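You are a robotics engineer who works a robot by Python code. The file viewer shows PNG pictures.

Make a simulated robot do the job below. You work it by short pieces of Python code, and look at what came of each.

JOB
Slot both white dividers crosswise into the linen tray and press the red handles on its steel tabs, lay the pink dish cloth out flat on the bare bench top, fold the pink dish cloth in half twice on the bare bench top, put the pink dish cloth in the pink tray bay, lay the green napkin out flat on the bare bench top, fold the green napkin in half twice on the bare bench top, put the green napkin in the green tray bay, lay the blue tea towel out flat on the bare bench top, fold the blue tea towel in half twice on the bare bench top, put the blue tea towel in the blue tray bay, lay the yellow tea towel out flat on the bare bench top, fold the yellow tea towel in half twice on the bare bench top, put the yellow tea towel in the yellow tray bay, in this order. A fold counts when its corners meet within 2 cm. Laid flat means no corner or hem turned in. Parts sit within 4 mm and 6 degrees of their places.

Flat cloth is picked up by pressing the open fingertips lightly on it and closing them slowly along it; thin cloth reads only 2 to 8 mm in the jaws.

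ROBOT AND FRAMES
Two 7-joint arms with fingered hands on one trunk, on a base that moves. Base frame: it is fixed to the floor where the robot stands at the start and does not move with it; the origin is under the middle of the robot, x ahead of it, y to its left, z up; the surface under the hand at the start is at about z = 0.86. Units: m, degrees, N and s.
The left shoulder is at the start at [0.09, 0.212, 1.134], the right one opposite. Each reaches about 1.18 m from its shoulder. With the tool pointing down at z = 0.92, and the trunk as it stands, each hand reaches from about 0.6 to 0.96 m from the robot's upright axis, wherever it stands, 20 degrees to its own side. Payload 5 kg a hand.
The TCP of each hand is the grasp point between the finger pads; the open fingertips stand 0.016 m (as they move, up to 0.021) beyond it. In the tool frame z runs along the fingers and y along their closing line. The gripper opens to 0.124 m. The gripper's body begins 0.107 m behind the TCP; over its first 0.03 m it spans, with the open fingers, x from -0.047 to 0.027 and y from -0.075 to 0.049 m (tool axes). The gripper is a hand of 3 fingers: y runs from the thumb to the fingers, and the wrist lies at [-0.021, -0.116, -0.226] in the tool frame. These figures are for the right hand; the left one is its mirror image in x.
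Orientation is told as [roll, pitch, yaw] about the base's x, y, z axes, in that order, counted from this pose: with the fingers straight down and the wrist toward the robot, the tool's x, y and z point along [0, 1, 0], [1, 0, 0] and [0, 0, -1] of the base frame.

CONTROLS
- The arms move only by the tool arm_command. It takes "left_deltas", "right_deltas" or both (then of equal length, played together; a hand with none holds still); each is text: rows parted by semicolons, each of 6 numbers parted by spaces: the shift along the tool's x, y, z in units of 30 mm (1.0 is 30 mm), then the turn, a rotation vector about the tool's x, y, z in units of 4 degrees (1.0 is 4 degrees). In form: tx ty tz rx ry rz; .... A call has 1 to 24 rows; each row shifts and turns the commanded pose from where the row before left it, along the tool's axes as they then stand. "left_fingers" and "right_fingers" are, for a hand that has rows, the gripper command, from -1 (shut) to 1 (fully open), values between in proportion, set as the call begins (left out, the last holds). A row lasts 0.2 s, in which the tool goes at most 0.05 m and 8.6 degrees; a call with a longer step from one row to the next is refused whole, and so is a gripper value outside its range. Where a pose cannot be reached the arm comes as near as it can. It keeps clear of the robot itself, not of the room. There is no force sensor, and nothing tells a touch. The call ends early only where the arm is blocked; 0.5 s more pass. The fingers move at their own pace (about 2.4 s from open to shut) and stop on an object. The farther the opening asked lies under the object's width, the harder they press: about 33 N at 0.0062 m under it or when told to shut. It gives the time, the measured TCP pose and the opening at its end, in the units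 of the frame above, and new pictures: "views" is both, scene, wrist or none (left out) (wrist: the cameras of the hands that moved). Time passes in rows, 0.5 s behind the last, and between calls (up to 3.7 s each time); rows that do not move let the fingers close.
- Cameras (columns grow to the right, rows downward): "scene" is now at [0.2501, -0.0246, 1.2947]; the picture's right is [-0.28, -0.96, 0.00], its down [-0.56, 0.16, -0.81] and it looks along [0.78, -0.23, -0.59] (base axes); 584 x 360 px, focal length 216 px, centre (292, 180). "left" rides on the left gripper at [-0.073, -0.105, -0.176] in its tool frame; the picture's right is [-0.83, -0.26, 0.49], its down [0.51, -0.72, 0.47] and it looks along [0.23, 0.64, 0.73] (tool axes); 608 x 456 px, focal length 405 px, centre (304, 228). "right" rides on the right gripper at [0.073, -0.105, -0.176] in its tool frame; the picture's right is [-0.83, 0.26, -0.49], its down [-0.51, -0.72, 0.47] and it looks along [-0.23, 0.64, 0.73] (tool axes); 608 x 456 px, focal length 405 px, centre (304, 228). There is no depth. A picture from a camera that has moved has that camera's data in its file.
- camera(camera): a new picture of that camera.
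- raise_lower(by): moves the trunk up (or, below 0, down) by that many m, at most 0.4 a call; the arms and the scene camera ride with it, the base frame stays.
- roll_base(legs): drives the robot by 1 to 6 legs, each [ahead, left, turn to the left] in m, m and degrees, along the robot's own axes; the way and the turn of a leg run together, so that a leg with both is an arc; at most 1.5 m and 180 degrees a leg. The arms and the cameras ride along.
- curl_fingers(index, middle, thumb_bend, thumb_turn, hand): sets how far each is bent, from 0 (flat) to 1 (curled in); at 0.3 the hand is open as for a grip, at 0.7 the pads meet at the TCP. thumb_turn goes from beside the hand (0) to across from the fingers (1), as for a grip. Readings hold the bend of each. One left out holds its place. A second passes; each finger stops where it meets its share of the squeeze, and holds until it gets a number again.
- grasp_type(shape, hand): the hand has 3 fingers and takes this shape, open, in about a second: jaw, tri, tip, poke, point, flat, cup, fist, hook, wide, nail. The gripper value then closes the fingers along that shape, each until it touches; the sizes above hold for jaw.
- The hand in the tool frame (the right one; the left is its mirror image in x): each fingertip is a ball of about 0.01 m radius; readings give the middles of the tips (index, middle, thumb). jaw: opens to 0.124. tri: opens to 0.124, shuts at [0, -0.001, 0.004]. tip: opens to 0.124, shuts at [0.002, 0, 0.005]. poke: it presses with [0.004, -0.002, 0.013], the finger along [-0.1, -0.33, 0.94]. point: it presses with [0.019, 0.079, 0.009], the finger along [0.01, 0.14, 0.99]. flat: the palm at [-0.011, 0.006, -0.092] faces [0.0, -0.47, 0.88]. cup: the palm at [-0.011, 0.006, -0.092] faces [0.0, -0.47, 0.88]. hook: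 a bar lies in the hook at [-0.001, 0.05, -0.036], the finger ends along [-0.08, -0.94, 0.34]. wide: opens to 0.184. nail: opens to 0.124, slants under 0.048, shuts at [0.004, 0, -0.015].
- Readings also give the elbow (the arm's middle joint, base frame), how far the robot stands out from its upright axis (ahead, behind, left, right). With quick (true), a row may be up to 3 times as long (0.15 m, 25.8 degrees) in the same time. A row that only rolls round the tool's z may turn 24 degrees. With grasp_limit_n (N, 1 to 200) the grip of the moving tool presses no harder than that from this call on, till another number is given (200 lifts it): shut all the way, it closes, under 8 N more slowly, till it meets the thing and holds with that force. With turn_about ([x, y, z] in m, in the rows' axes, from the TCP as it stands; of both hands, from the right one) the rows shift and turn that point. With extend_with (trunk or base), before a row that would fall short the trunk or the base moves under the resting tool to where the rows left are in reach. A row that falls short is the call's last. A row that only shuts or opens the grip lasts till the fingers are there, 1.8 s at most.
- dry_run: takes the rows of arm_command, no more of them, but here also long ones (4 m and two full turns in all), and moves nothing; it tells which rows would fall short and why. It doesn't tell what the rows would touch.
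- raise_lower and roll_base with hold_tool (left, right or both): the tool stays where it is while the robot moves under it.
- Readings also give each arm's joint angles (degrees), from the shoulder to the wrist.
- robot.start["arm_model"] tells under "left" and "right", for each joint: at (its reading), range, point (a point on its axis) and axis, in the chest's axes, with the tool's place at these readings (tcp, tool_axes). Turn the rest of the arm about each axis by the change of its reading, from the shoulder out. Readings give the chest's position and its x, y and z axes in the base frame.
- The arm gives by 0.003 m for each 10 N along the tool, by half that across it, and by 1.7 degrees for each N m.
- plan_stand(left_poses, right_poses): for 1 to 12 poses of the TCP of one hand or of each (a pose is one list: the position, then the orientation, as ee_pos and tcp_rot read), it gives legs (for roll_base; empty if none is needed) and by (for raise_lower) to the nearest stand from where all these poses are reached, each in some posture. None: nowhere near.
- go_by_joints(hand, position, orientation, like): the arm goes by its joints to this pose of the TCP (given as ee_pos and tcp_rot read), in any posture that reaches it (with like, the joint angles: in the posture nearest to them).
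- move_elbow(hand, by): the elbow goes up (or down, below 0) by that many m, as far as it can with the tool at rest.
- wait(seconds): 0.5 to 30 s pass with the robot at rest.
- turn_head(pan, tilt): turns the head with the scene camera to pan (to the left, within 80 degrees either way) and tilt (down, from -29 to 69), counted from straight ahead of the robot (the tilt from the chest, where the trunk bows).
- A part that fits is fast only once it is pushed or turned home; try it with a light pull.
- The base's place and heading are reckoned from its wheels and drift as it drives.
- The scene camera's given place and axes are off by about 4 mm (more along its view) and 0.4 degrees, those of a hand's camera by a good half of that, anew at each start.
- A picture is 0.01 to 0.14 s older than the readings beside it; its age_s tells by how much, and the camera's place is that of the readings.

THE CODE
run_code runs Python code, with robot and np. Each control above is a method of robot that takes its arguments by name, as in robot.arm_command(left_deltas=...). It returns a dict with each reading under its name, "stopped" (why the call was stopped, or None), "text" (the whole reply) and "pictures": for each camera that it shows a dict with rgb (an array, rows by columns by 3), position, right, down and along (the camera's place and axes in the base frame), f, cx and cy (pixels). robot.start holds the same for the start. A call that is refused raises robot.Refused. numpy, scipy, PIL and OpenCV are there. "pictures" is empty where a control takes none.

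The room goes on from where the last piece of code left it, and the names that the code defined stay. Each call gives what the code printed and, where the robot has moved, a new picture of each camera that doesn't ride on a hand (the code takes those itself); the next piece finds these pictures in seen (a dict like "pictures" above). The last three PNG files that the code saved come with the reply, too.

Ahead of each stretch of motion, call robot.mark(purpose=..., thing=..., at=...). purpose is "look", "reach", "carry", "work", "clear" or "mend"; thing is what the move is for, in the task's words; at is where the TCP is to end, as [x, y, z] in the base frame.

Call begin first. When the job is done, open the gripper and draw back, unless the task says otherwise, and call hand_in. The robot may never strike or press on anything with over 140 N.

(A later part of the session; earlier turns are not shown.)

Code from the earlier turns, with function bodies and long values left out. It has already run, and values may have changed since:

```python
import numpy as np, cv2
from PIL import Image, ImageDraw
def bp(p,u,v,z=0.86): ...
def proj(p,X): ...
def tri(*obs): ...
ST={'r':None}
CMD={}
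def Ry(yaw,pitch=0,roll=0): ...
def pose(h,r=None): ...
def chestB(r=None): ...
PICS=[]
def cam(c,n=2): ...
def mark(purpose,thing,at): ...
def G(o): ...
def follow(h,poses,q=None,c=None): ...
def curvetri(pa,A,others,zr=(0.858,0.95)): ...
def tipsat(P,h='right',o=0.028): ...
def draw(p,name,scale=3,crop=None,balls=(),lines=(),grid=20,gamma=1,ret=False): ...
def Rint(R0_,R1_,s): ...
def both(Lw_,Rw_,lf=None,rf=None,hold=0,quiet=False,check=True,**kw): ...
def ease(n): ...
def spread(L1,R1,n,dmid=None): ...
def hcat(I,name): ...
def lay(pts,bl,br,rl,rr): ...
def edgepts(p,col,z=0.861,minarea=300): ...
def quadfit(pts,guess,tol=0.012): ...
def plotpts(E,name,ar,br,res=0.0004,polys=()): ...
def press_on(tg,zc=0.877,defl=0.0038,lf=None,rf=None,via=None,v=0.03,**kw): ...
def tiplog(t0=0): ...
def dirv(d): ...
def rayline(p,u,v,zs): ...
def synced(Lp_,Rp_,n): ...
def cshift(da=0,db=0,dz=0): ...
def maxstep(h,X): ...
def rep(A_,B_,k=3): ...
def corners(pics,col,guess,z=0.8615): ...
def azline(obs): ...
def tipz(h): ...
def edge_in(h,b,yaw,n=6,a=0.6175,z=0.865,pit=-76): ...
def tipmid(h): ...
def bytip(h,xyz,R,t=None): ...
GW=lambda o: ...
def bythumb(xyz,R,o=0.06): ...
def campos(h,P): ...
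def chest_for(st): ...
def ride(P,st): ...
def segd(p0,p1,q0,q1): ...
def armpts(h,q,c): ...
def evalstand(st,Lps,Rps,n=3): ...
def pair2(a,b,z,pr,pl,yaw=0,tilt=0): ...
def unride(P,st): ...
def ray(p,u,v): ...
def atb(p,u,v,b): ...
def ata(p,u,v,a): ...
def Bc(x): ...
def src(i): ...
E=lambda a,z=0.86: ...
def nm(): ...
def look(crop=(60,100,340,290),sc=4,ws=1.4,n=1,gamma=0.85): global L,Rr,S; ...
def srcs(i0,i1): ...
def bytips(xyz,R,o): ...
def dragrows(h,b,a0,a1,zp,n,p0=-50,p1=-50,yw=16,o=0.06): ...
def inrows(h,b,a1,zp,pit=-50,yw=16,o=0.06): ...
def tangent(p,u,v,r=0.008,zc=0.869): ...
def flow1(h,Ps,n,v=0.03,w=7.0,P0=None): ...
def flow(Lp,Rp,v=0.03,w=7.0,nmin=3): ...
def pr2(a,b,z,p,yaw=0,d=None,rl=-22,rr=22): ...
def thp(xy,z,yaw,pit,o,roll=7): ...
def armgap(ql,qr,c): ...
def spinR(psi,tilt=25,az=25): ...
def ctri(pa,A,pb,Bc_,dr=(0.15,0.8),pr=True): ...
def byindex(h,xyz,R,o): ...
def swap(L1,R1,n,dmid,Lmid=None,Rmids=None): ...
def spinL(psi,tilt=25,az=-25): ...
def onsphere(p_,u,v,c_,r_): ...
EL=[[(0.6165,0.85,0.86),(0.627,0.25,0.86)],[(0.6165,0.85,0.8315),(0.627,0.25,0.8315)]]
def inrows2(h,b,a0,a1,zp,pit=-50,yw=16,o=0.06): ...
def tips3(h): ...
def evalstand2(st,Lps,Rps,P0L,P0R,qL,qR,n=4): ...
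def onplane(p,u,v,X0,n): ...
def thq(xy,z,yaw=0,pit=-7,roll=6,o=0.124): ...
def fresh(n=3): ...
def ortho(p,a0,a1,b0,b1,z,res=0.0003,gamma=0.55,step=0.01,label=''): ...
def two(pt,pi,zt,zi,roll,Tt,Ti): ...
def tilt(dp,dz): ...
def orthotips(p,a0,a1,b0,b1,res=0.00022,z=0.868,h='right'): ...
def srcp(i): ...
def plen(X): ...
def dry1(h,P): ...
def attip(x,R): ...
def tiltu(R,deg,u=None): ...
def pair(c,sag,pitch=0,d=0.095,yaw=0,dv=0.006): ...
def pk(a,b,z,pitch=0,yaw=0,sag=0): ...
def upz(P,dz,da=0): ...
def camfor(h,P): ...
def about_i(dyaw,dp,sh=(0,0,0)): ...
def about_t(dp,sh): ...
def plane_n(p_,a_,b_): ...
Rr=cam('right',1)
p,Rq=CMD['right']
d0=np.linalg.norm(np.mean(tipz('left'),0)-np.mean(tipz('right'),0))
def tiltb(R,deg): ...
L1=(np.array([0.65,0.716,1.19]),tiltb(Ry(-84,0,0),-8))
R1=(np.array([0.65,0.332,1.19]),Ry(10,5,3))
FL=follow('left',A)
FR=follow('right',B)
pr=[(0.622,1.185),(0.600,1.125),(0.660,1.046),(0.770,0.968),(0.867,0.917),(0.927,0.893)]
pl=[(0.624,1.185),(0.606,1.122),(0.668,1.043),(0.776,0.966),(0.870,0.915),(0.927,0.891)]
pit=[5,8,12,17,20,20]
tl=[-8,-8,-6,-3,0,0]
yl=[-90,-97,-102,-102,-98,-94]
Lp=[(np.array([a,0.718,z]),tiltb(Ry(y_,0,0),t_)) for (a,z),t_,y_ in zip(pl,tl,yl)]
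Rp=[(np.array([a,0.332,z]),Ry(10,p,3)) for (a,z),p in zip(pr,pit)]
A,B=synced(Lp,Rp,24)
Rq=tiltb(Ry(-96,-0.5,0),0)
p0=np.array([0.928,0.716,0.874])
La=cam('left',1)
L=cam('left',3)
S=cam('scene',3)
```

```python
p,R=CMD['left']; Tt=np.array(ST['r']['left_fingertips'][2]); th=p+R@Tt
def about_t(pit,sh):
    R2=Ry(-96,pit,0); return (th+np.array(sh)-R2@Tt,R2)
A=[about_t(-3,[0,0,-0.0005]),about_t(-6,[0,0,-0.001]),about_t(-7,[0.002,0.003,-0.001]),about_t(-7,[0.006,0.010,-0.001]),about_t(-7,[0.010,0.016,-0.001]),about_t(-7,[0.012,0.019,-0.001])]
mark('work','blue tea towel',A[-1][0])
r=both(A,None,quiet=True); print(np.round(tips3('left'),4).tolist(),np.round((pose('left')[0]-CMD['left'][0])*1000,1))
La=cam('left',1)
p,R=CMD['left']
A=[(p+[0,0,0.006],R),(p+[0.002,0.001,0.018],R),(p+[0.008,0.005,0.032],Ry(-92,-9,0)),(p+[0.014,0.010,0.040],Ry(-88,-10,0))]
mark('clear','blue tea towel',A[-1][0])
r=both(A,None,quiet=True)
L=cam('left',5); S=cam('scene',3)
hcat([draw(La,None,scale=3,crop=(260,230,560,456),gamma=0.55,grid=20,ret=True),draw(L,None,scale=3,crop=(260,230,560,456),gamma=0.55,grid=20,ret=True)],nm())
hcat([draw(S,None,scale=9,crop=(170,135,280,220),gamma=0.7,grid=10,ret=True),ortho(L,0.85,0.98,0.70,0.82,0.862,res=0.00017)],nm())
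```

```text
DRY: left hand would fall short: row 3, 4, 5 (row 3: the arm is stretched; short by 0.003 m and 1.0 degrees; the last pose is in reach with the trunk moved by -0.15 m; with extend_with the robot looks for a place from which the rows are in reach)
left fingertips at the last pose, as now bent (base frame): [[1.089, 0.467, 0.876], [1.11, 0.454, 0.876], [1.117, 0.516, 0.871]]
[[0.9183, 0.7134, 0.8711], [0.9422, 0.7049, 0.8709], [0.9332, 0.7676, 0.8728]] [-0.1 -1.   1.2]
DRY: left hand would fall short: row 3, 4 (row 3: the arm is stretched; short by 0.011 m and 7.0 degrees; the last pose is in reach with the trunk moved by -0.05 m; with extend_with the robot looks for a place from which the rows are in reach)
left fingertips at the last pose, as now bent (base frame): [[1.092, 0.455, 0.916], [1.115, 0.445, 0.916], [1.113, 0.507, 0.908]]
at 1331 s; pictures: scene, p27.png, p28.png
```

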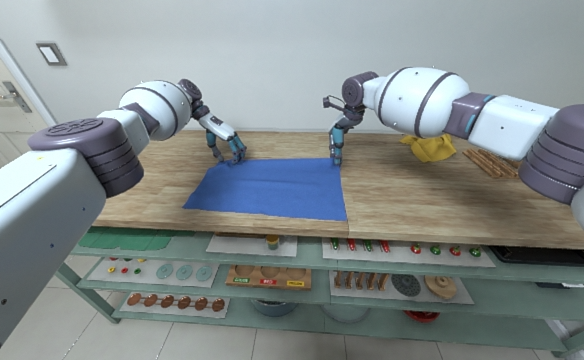

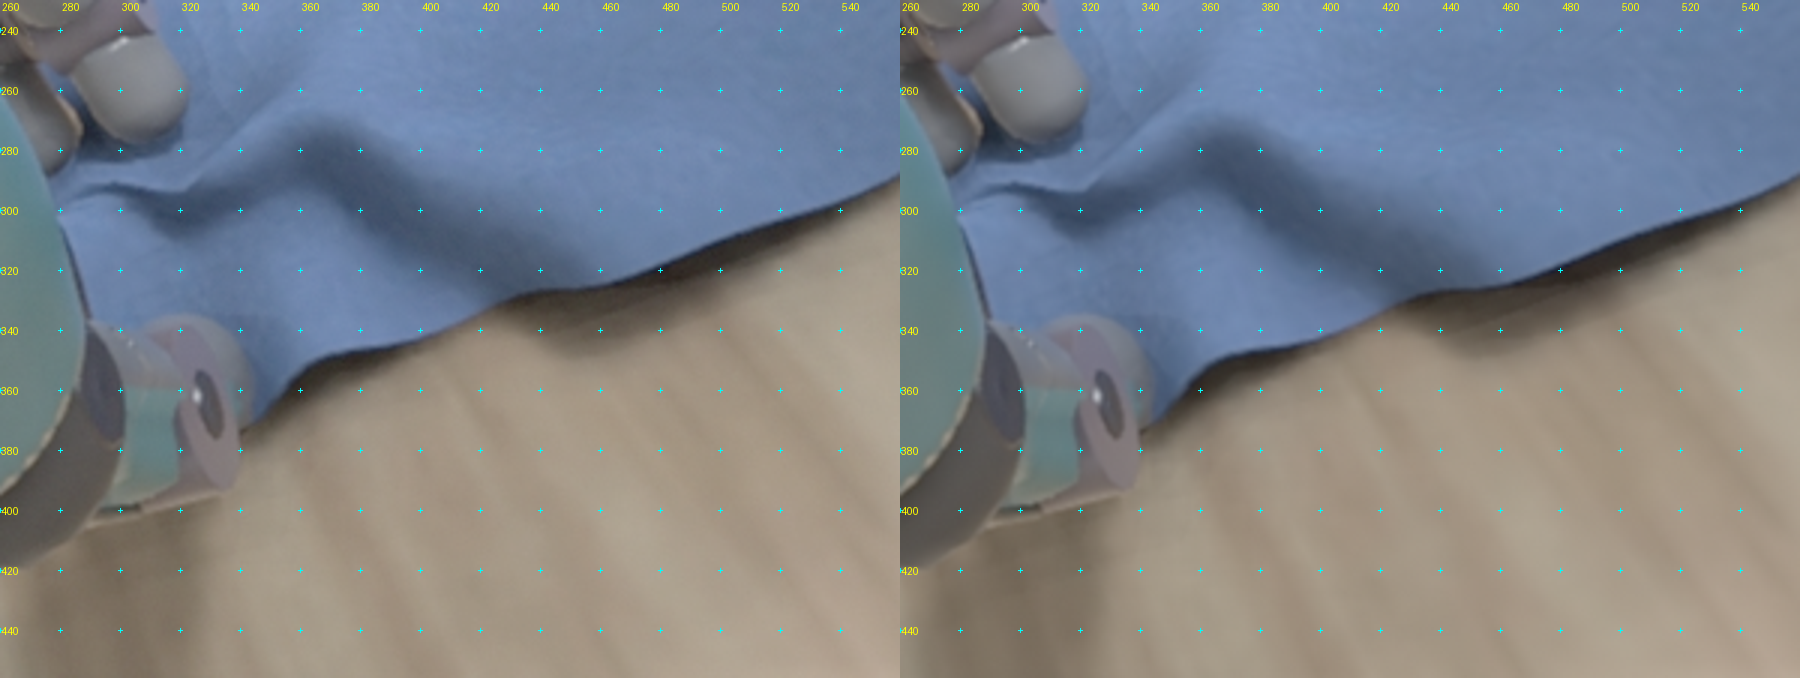

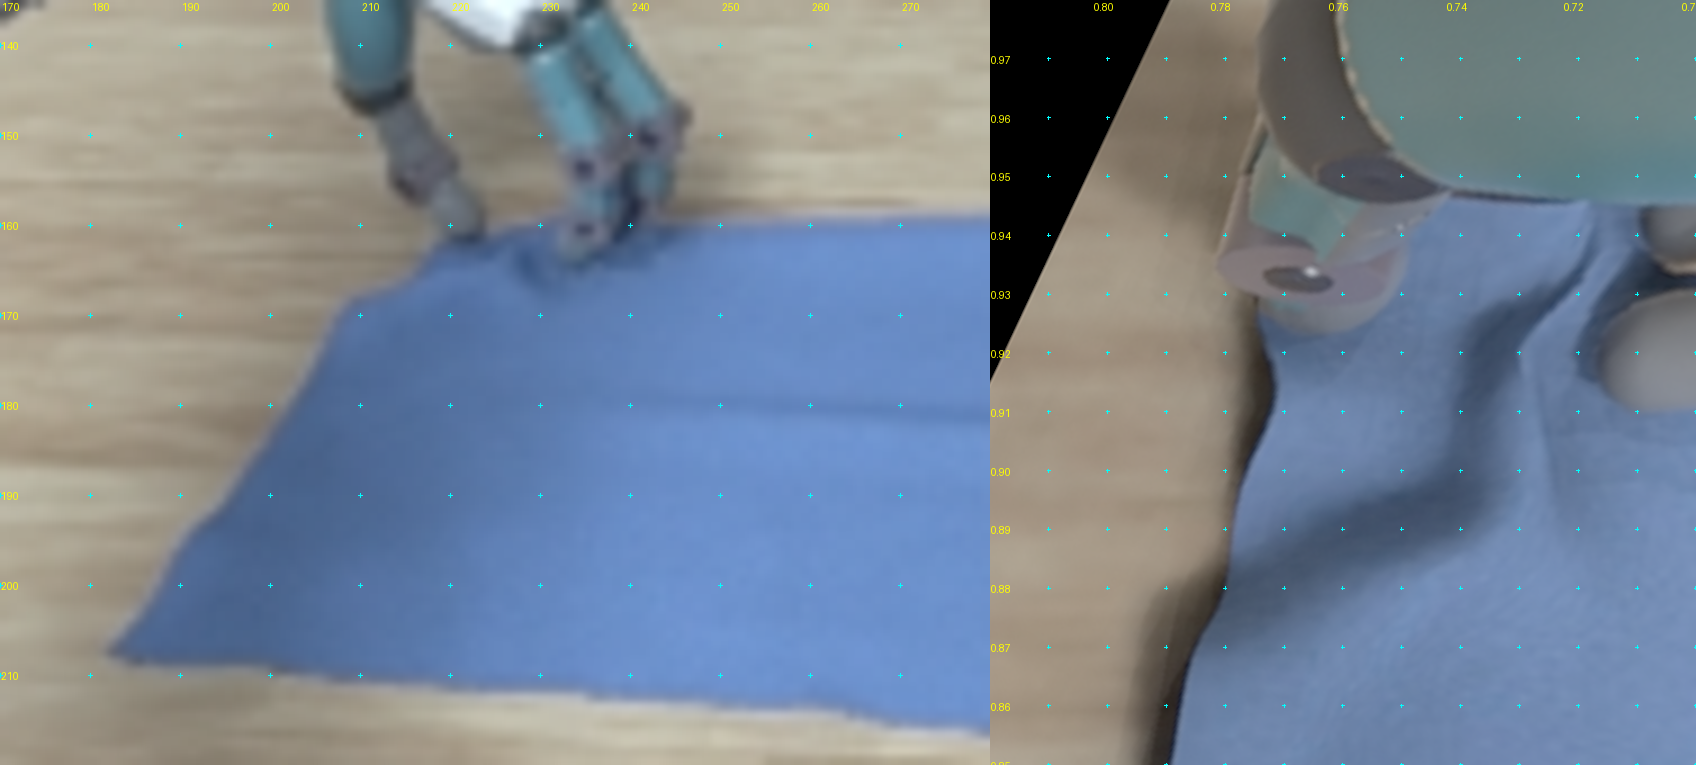

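```python
p,R=CMD['left']; Tt=np.array(ST['r']['left_fingertips'][2]); th=p+R@Tt
def about_t(yw,pit,tl,sh):
    R2=tiltb(Ry(yw,pit,0),tl); return (th+np.array(sh)-R2@Tt,R2)
A=[about_t(-95,-3,-2,[0,0,-0.0005]),about_t(-93,-6,-5,[0,0,-0.001]),about_t(-90,-8,-7,[0.002,0.002,-0.001]),about_t(-87,-8,-9,[0.006,0.007,-0.001]),about_t(-85,-8,-10,[0.011,0.012,-0.001]),about_t(-84,-8,-10,[0.014,0.015,-0.001]),about_t(-84,-8,-10,[0.015,0.016,-0.001])]
rep(A,None,10)
mark('work','blue tea towel',A[-1][0])
r=both(A,None,quiet=True); print(np.round(tips3('left'),4).tolist(),np.round((pose('left')[0]-CMD['left'][0])*1000,1))
if r is not None:
    La=cam('left',1)
    p,R=CMD['left']
    A=[(p+[0,0,0.006],R),(p+[0.001,0.002,0.018],R),(p+[0.004,0.010,0.032],tiltb(Ry(-79,-8,0),-11)),(p+[0.006,0.020,0.040],tiltb(Ry(-72,-8,0),-12))]
    mark('clear','blue tea towel',A[-1][0])
    r=both(A,None,quiet=True)
    L=cam('left',5); S=cam('scene',3)
    hcat([draw(La,None,scale=3,crop=(260,230,560,456),gamma=0.55,grid=20,ret=True),draw(L,None,scale=3,crop=(260,230,560,456),gamma=0.55,grid=20,ret=True)],nm())
    hcat([draw(S,None,scale=9,crop=(170,135,280,220),gamma=0.7,grid=10,ret=True),ortho(L,0.85,0.98,0.70,0.82,0.862,res=0.00017)],nm())
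```

```text
left step (np.float64(0.008), np.float64(4.6)) [[121, 27, -87, 25, 127, -92, -98], [118, 36, -83, 39, 130, -76, -92]] e 0.0002
[[0.9459, 0.7224, 0.8804], [0.97, 0.7235, 0.8865], [0.949, 0.7978, 0.8733]] [ 0.7 -1.9  5.2]
at 1334 s; pictures: scene, p29.png, p30.png
```

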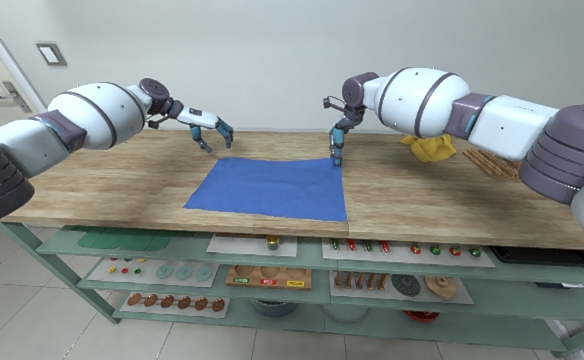

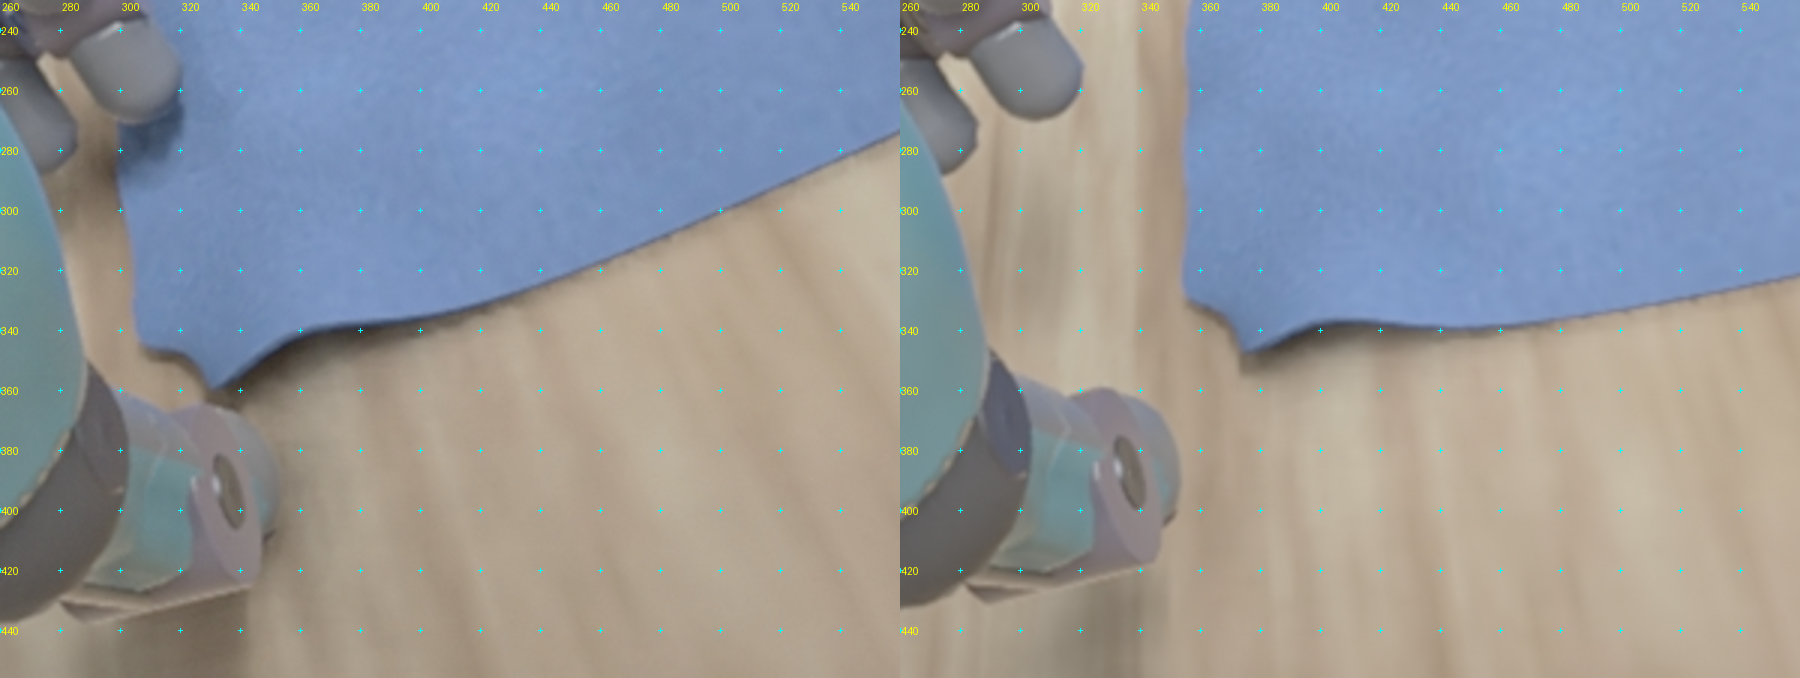

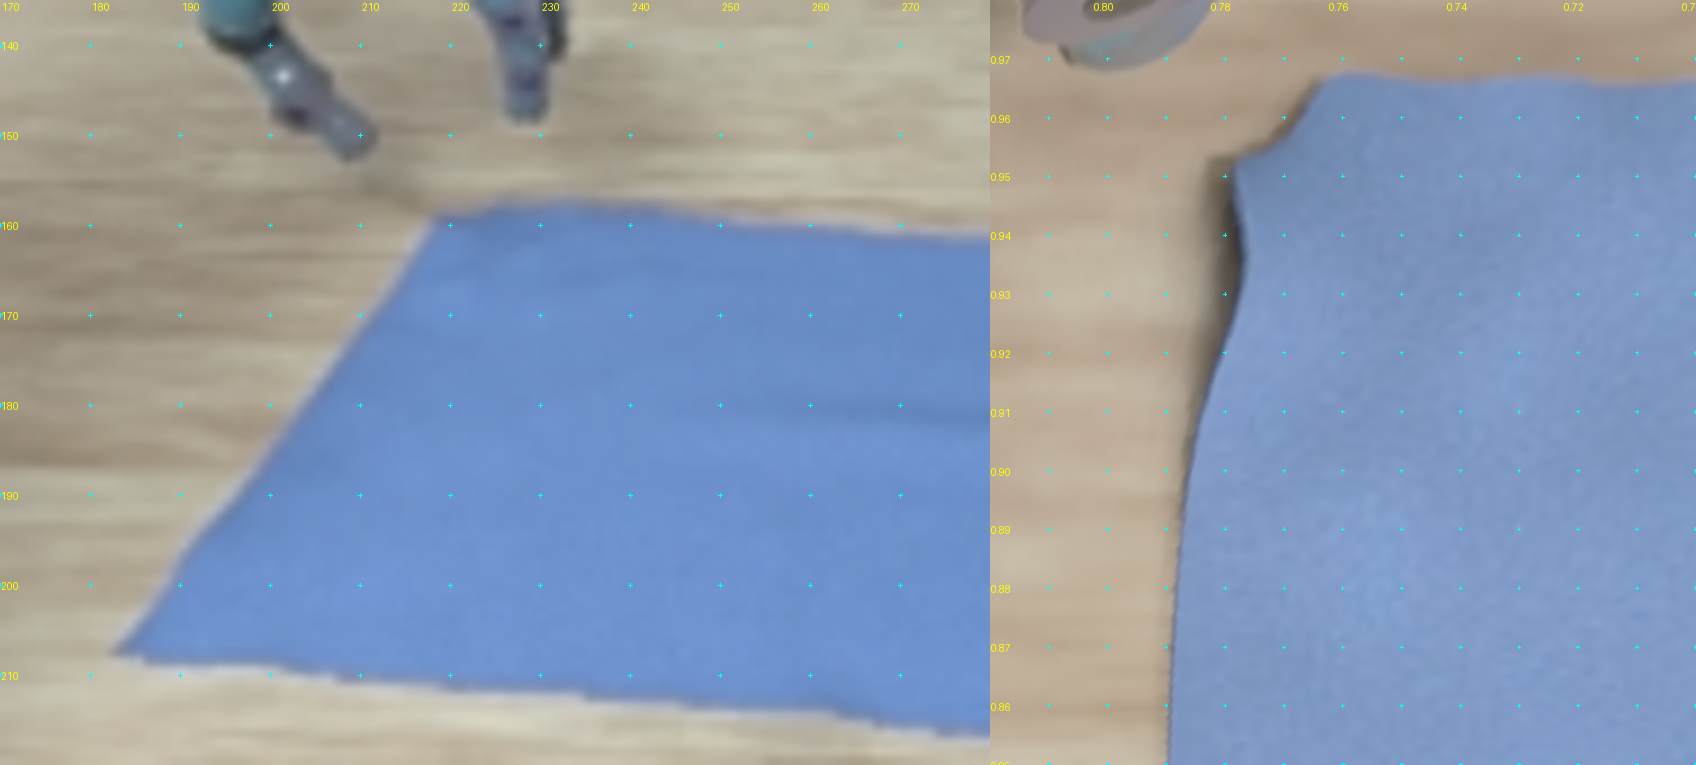

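```python
L=cam('left',10); Lflap=L
cand=[(i,p['cam'],round(p['state']['clock'],1),np.round(p['position'],3).tolist()) for i,p in enumerate(PICS) if p.get('state') and 1212<p['state']['clock']<1240 and p['cam']!='scene']
print(cand)
def enh(p,crop,scale,lo=None,hi=None):
    x0,y0,x1,y1=crop; im=np.asarray(p['rgb'],float)[y0:y1,x0:x1]; g=im[...,2]*0.5+im[...,1]*0.5
    lo=np.percentile(g,2) if lo is None else lo; hi=np.percentile(g,98) if hi is None else hi
    return Image.fromarray((255*((g-lo)/(hi-lo)).clip(0,1)).astype(np.uint8)).resize(((x1-x0)*scale,(y1-y0)*scale),Image.BICUBIC).convert('RGB')
hcat([draw(L,None,scale=10,crop=(340,280,430,365),gamma=0.7,grid=10,ret=True),enh(L,(340,280,430,365),10)],nm())
```

```text
[(926, 'right', 1214.1, [0.962, -0.286, 1.085]), (927, 'left', 1214.1, [0.775, -0.098, 1.271]), (928, 'right', 1214.1, [0.962, -0.286, 1.085]), (930, 'right', 1218.5, [0.986, -0.295, 1.107]), (931, 'left', 1218.5, [0.775, -0.097, 1.272]), (932, 'left', 1218.5, [0.775, -0.097, 1.272]), (933, 'right', 1218.5, [0.986, -0.295, 1.107]), (935, 'left', 1219.5, [0.774, -0.098, 1.272]), (936, 'right', 1219.5, [1.004, -0.306, 1.131]), (938, 'right', 1222.7, [0.895, -0.314, 1.07]), (939, 'left', 1222.7, [0.774, -0.097, 1.272]), (940, 'right', 1223.9, [0.891, -0.315, 1.055]), (941, 'right', 1225.2, [0.881, -0.322, 1.054]), (943, 'right', 1227.1, [0.871, -0.385, 1.089]), (944, 'left', 1227.1, [0.775, -0.097, 1.272]), (945, 'right', 1230.4, [0.869, -0.365, 1.065]), (947, 'right', 1232.2, [0.871, -0.32, 1.062]), (949, 'right', 1233.7, [0.878, -0.343, 1.095]), (950, 'left', 1233.7, [0.774, -0.097, 1.272]), (951, 'right', 1237.1, [0.882, -0.319, 1.065]), (952, 'right', 1238.5, [0.875, -0.357, 1.097]), (953, 'left', 1238.5, [0.775, -0.097, 1.272]), (954, 'left', 1238.5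, [0.775, -0.097, 1.272])]
at 1334 s; pictures: p31.png
```

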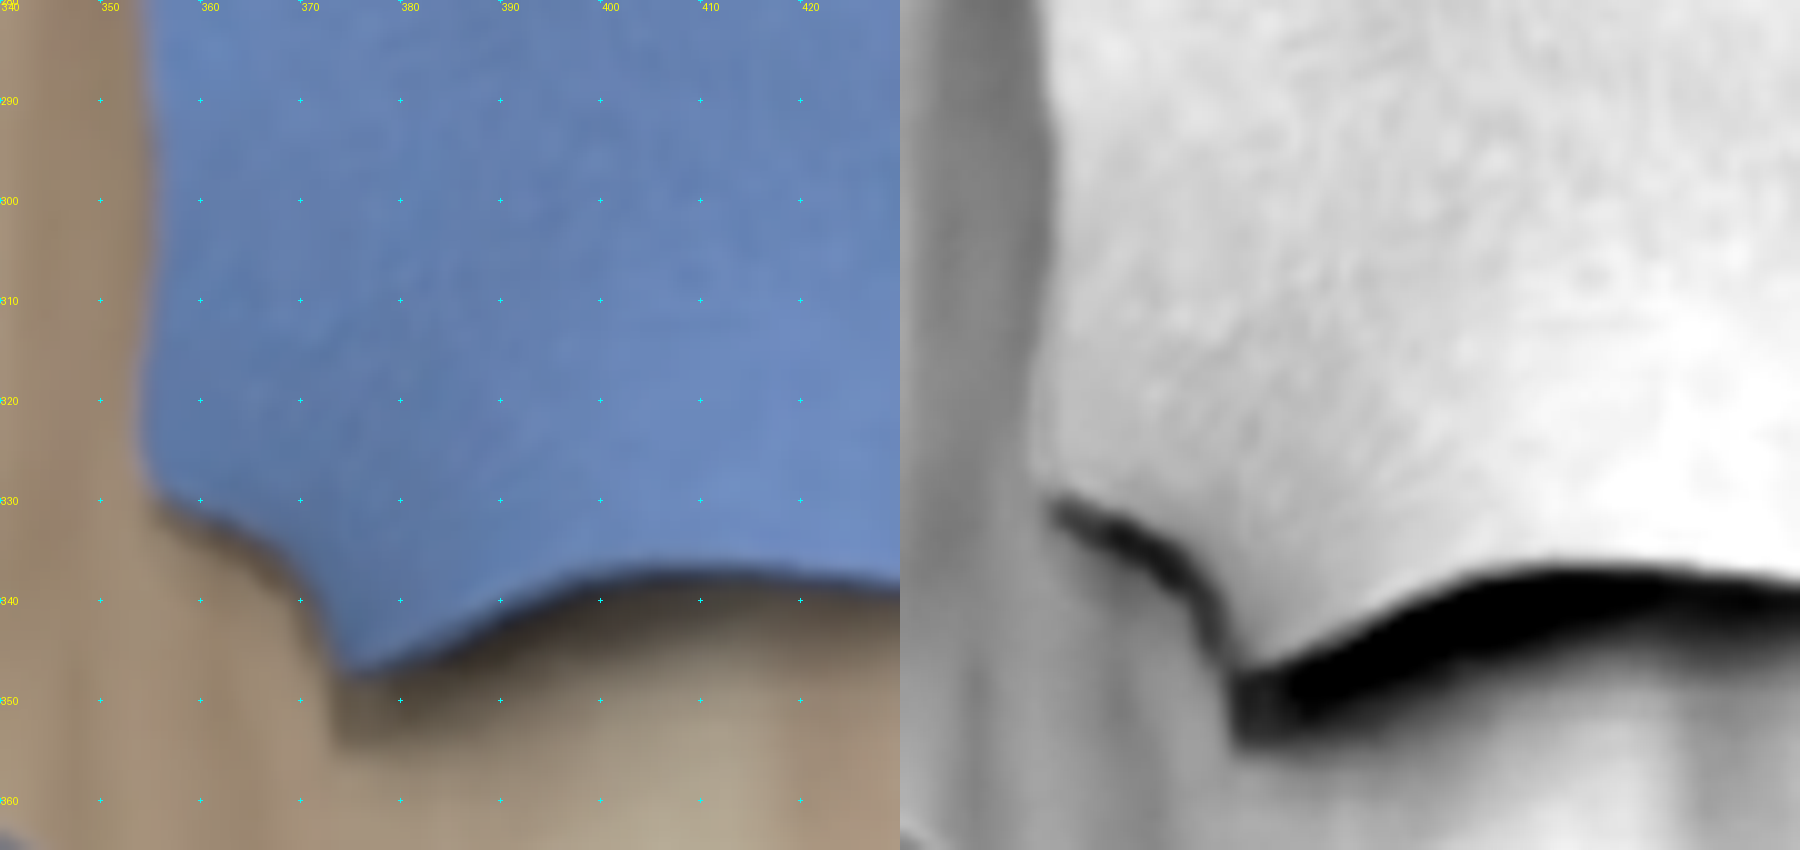

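```python
hcat([draw(PICS[933],None,scale=5,crop=(180,300,350,456),gamma=0.6,grid=20,ret=True),draw(PICS[936],None,scale=5,crop=(180,300,380,456),gamma=0.6,grid=20,ret=True)],nm())
hcat([draw(PICS[935],None,scale=8,crop=(350,120,460,220),gamma=0.6,grid=20,ret=True),draw(PICS[934],None,scale=14,crop=(372,150,430,205),gamma=0.6,grid=10,ret=True)],nm())
c2=[(i,p['cam'],round(p['state']['clock'],1),np.round(p['position'],3).tolist()) for i,p in enumerate(PICS) if p.get('state') and 1150<p['state']['clock']<1213 and p['cam']!='scene']
print(c2)
```

```text
[(848, 'right', 1154.9, [0.761, -0.305, 1.444]), (849, 'left', 1154.9, [0.833, -0.08, 1.247]), (852, 'right', 1159.2, [0.758, -0.339, 1.434]), (853, 'left', 1159.2, [0.748, -0.08, 1.422]), (855, 'right', 1159.2, [0.758, -0.339, 1.434]), (856, 'left', 1159.2, [0.748, -0.08, 1.422]), (858, 'left', 1159.2, [0.748, -0.08, 1.422]), (859, 'right', 1159.2, [0.758, -0.339, 1.434]), (861, 'right', 1162.8, [0.758, -0.339, 1.434]), (862, 'left', 1162.8, [0.862, -0.237, 1.486]), (864, 'right', 1165.9, [0.758, -0.339, 1.434]), (865, 'left', 1165.9, [0.862, -0.237, 1.486]), (867, 'right', 1169.2, [0.758, -0.339, 1.434]), (868, 'left', 1169.2, [0.797, -0.235, 1.467]), (870, 'left', 1169.2, [0.797, -0.235, 1.467]), (871, 'right', 1169.2, [0.758, -0.339, 1.434]), (873, 'right', 1173.1, [0.79, -0.452, 1.431]), (874, 'left', 1173.1, [0.792, -0.313, 1.453]), (876, 'left', 1173.1, [0.792, -0.313, 1.453]), (877, 'right', 1173.1, [0.79, -0.452, 1.431]), (879, 'right', 1175.6, [0.853, -0.411, 1.413]), (880, 'left', 1175.6, [0.792, -0.313, 1.453]), (882, 'right', 1178.0, [0.786, -0.408, 1.412]), (883, 'left', 1178.0, [0.792, -0.313, 1.453]), (885, 'left', 1178.0, [0.792, -0.313, 1.453]), (886, 'right', 1178.0, [0.786, -0.408, 1.412]), (888, 'right',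 1182.9, [0.878, -0.419, 1.441]), (889, 'left', 1182.9, [0.792, -0.313, 1.453]), (891, 'right', 1185.6, [0.789, -0.344, 1.458]), (892, 'left', 1185.6, [0.789, -0.244, 1.447]), (894, 'left', 1185.6, [0.789, -0.244, 1.447]), (895, 'right', 1185.6, [0.789, -0.344, 1.458]), (897, 'right', 1187.4, [0.789, -0.344, 1.458]), (898, 'left', 1187.4, [0.789, -0.244, 1.447]), (900, 'right', 1193.0, [0.789, -0.344, 1.458]), (901, 'left', 1193.0, [0.789, -0.244, 1.447]), (903, 'left', 1193.0, [0.789, -0.244, 1.447]), (904, 'right', 1193.0, [0.789, -0.344, 1.457]), (906, 'right', 1193.0, [0.789, -0.344, 1.457]), (907, 'left', 1193.0, [0.789, -0.244, 1.447]), (909, 'right', 1197.8, [0.804, -0.394, 1.438]), (910, 'left', 1197.8, [0.794, -0.295, 1.45]), (912, 'right', 1203.6, [1.068, -0.465, 1.115]), (913, 'left', 1203.6, [1.077, -0.388, 1.118]), (916, 'right', 1205.0, [1.092, -0.464, 1.116]), (917, 'left', 1205.0, [1.104, -0.387, 1.118]), (919, 'right', 1209.9, [0.809, -0.436, 1.235]), (920, 'left', 1209.9, [0.825, -0.232, 1.288]), (921, 'left', 1209.9, [0.825, -0.232, 1.288]), (922, 'right', 1209.9, [0.809, -0.436, 1.235]), (923, 'right', 1211.8, [0.811, -0.391, 1.07]), (924, 'left', 1211.8, [0.825, -0.232, 1.287])]
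at 1334 s; pictures: p32.png, p33.png
```

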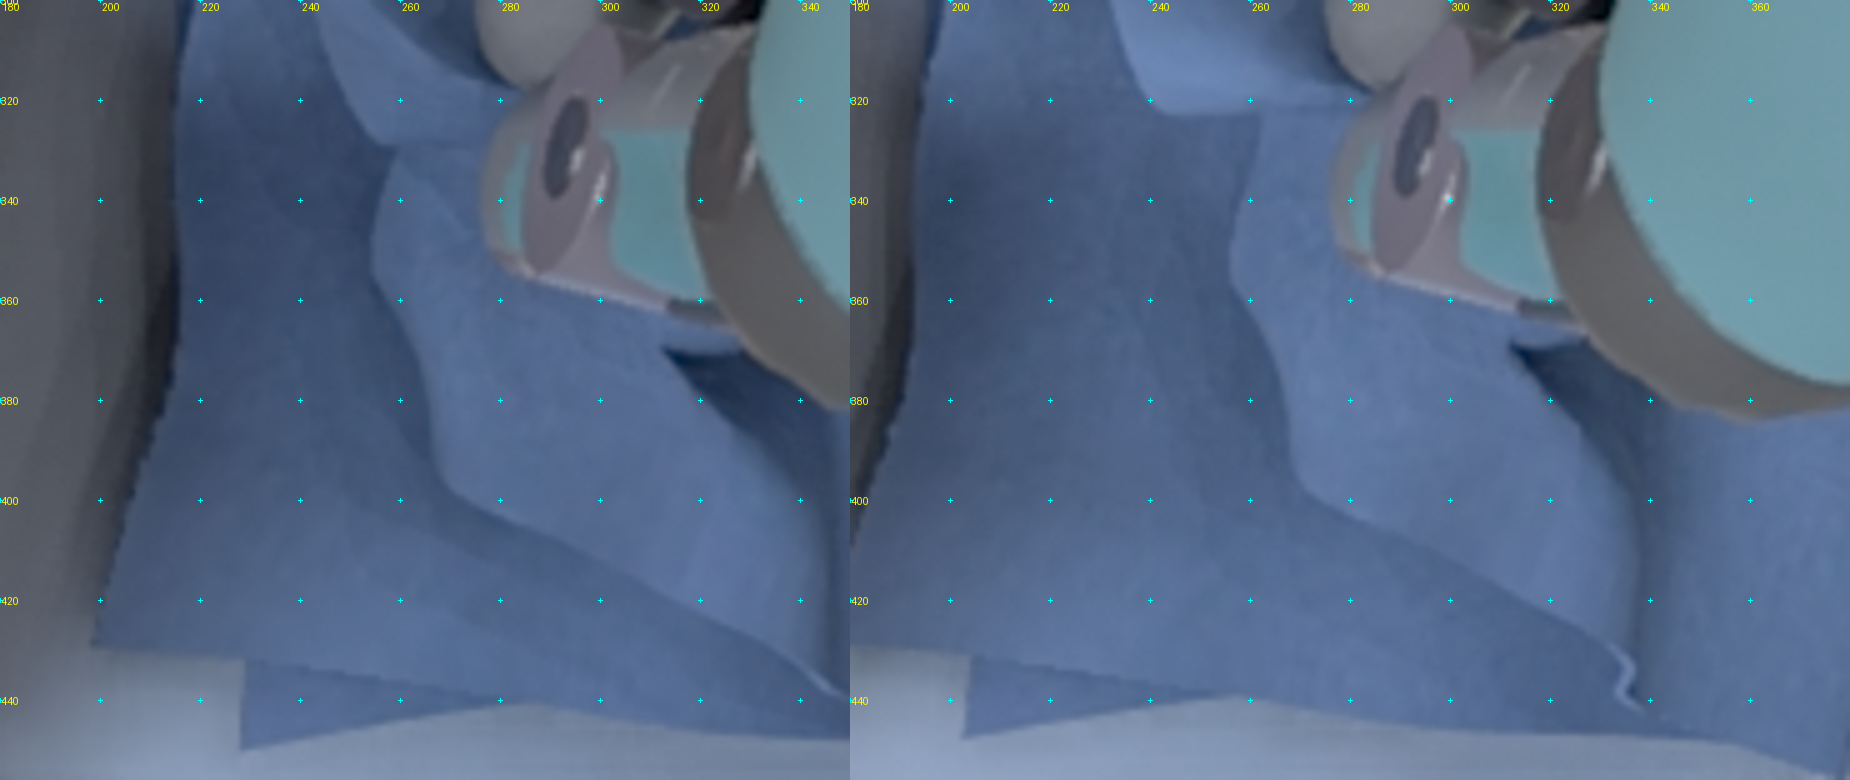

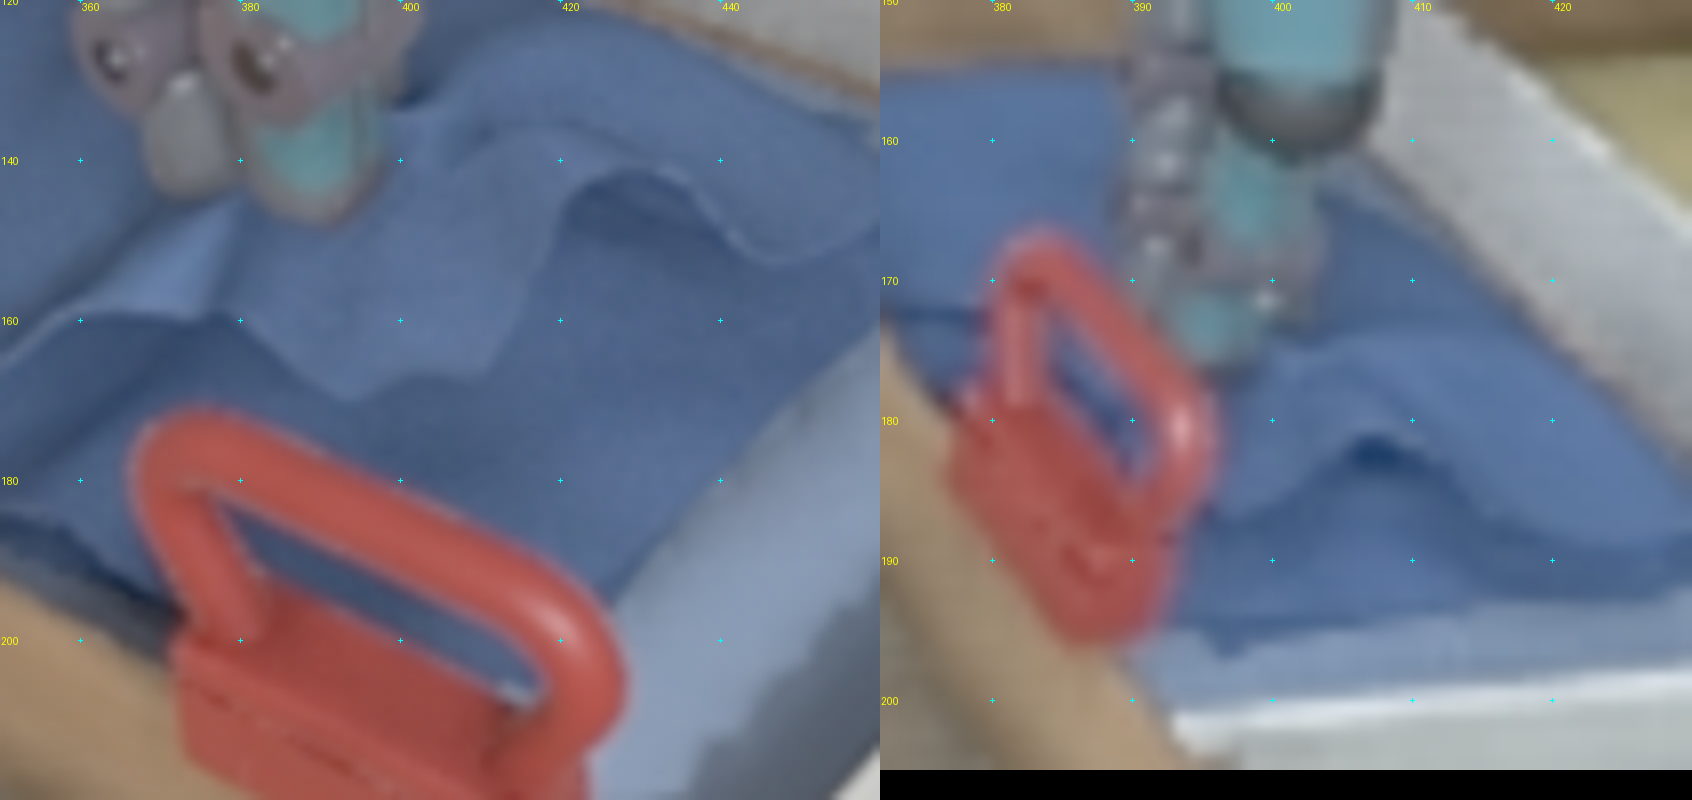

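```python
hcat([draw(PICS[906],None,scale=9,crop=(135,355,215,430),gamma=0.6,grid=10,ret=True),draw(PICS[909],None,scale=9,crop=(145,355,225,430),gamma=0.6,grid=10,ret=True)],nm())
hcat([draw(PICS[907],None,scale=10,crop=(305,385,385,456),gamma=0.6,grid=10,ret=True),draw(PICS[910],None,scale=10,crop=(315,385,395,456),gamma=0.6,grid=10,ret=True)],nm())
hcat([draw(PICS[921],None,scale=11,crop=(405,295,470,345),gamma=0.6,grid=10,ret=True),draw(PICS[923],None,scale=8,crop=(165,315,260,400),gamma=0.6,grid=10,ret=True)],nm())
```

```text
at 1334 s; pictures: p34.png, p35.png, p36.png
```

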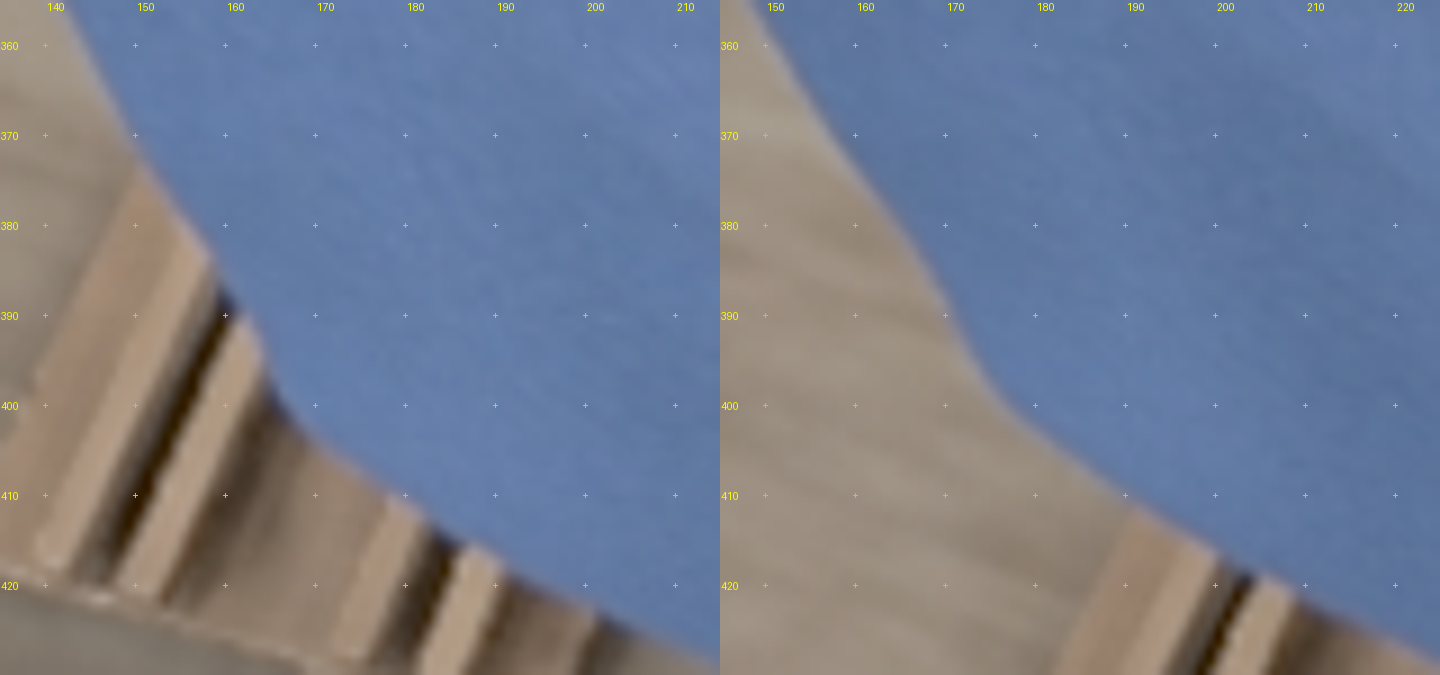

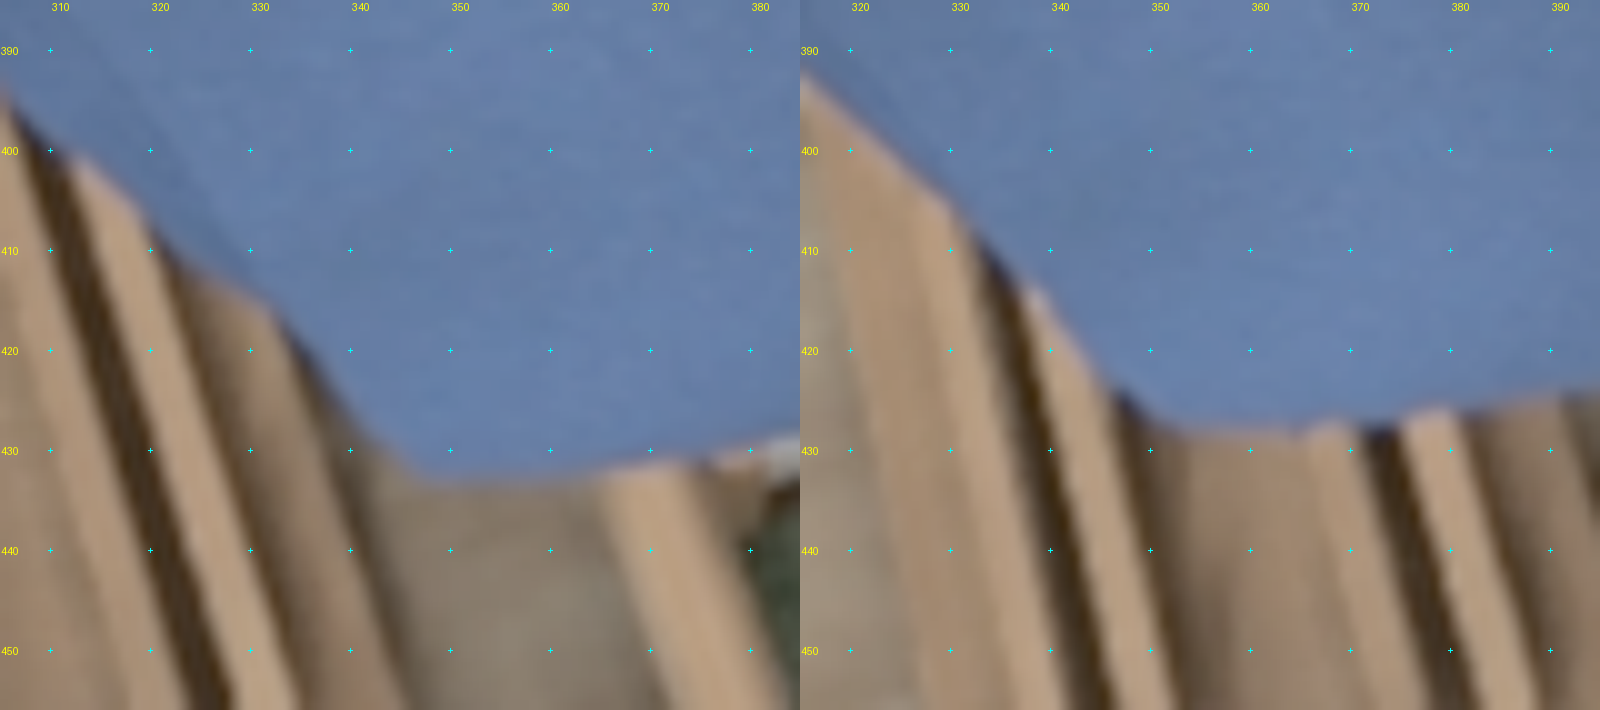

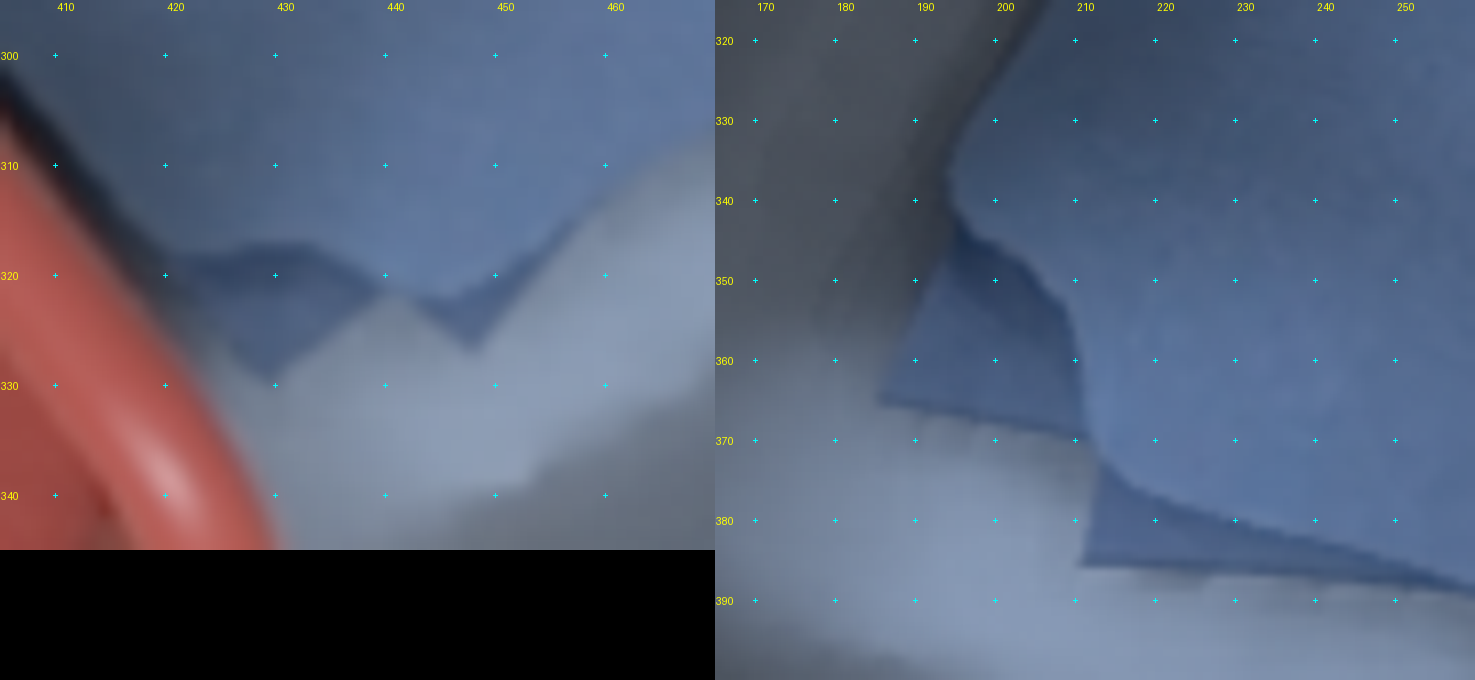

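```python
mark('clear','blue tea towel',[0.915,0.33,0.96])
R0=np.array([0.927,0.3315,0.894])
seq=[((0,0,0),18)]+[((0,0,0),16)]*4+[((0.003,0,0.004),15),((0.006,0,0.014),13),((0.006,0,0.030),9),((0.0,0,0.050),4),((-0.012,0,0.068),-1)]
B=[(R0+np.array(d),Ry(10,p,1)) for d,p in seq]
A=flow1('left',[(np.array([0.925,0.765,0.965]),Ry(-35,-8,-3))],len(B))
r=both(A,B,lf=GW(0.06),rf=G(0.09))
S=cam('scene',6); L=cam('left',4); Rr=cam('right',4)
Q=corners([S,L,Rr],'blue',[(0.675,0.79),(0.655,0.315),(0.955,0.315),(0.967,0.785)])
draw(S,nm(),scale=7,crop=(150,140,380,250),gamma=0.8,grid=10,lines=EL)
hcat([ortho(L,0.86,1.0,0.68,0.82,0.862,res=0.0002),ortho(Rr,0.86,1.0,0.28,0.42,0.862,res=0.0002)],nm())
```

```text
t 1337.3 stopped: None base [-0.01    0.4161  0.7   ] chest z 1.1474
  left [0.9245 0.7654 0.9658] [ -2.9  -7.9 -35. ] open 0.0594 elb [0.39 0.99 1.18] q [132  52 -99  71 114 -47 -23] err [-0.5  0.4  0.8]
  right [0.9139 0.3307 0.9622] [ 0.9 -0.7  9.8] open 0.0898 elb [ 0.49 -0.03  1.18] q [130  34 -94  84  69 -62  47] err [-1.1 -0.8  0.2]
[[0.6744, 0.7936], [0.6549, 0.3214], [0.9455, 0.3111], [0.9673, 0.7845]] [np.int64(158), np.int64(157), np.int64(734), np.int64(110)] sides [0.473 0.291 0.474 0.293]
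at 1337 s; pictures: scene, p37.png, p38.png
```

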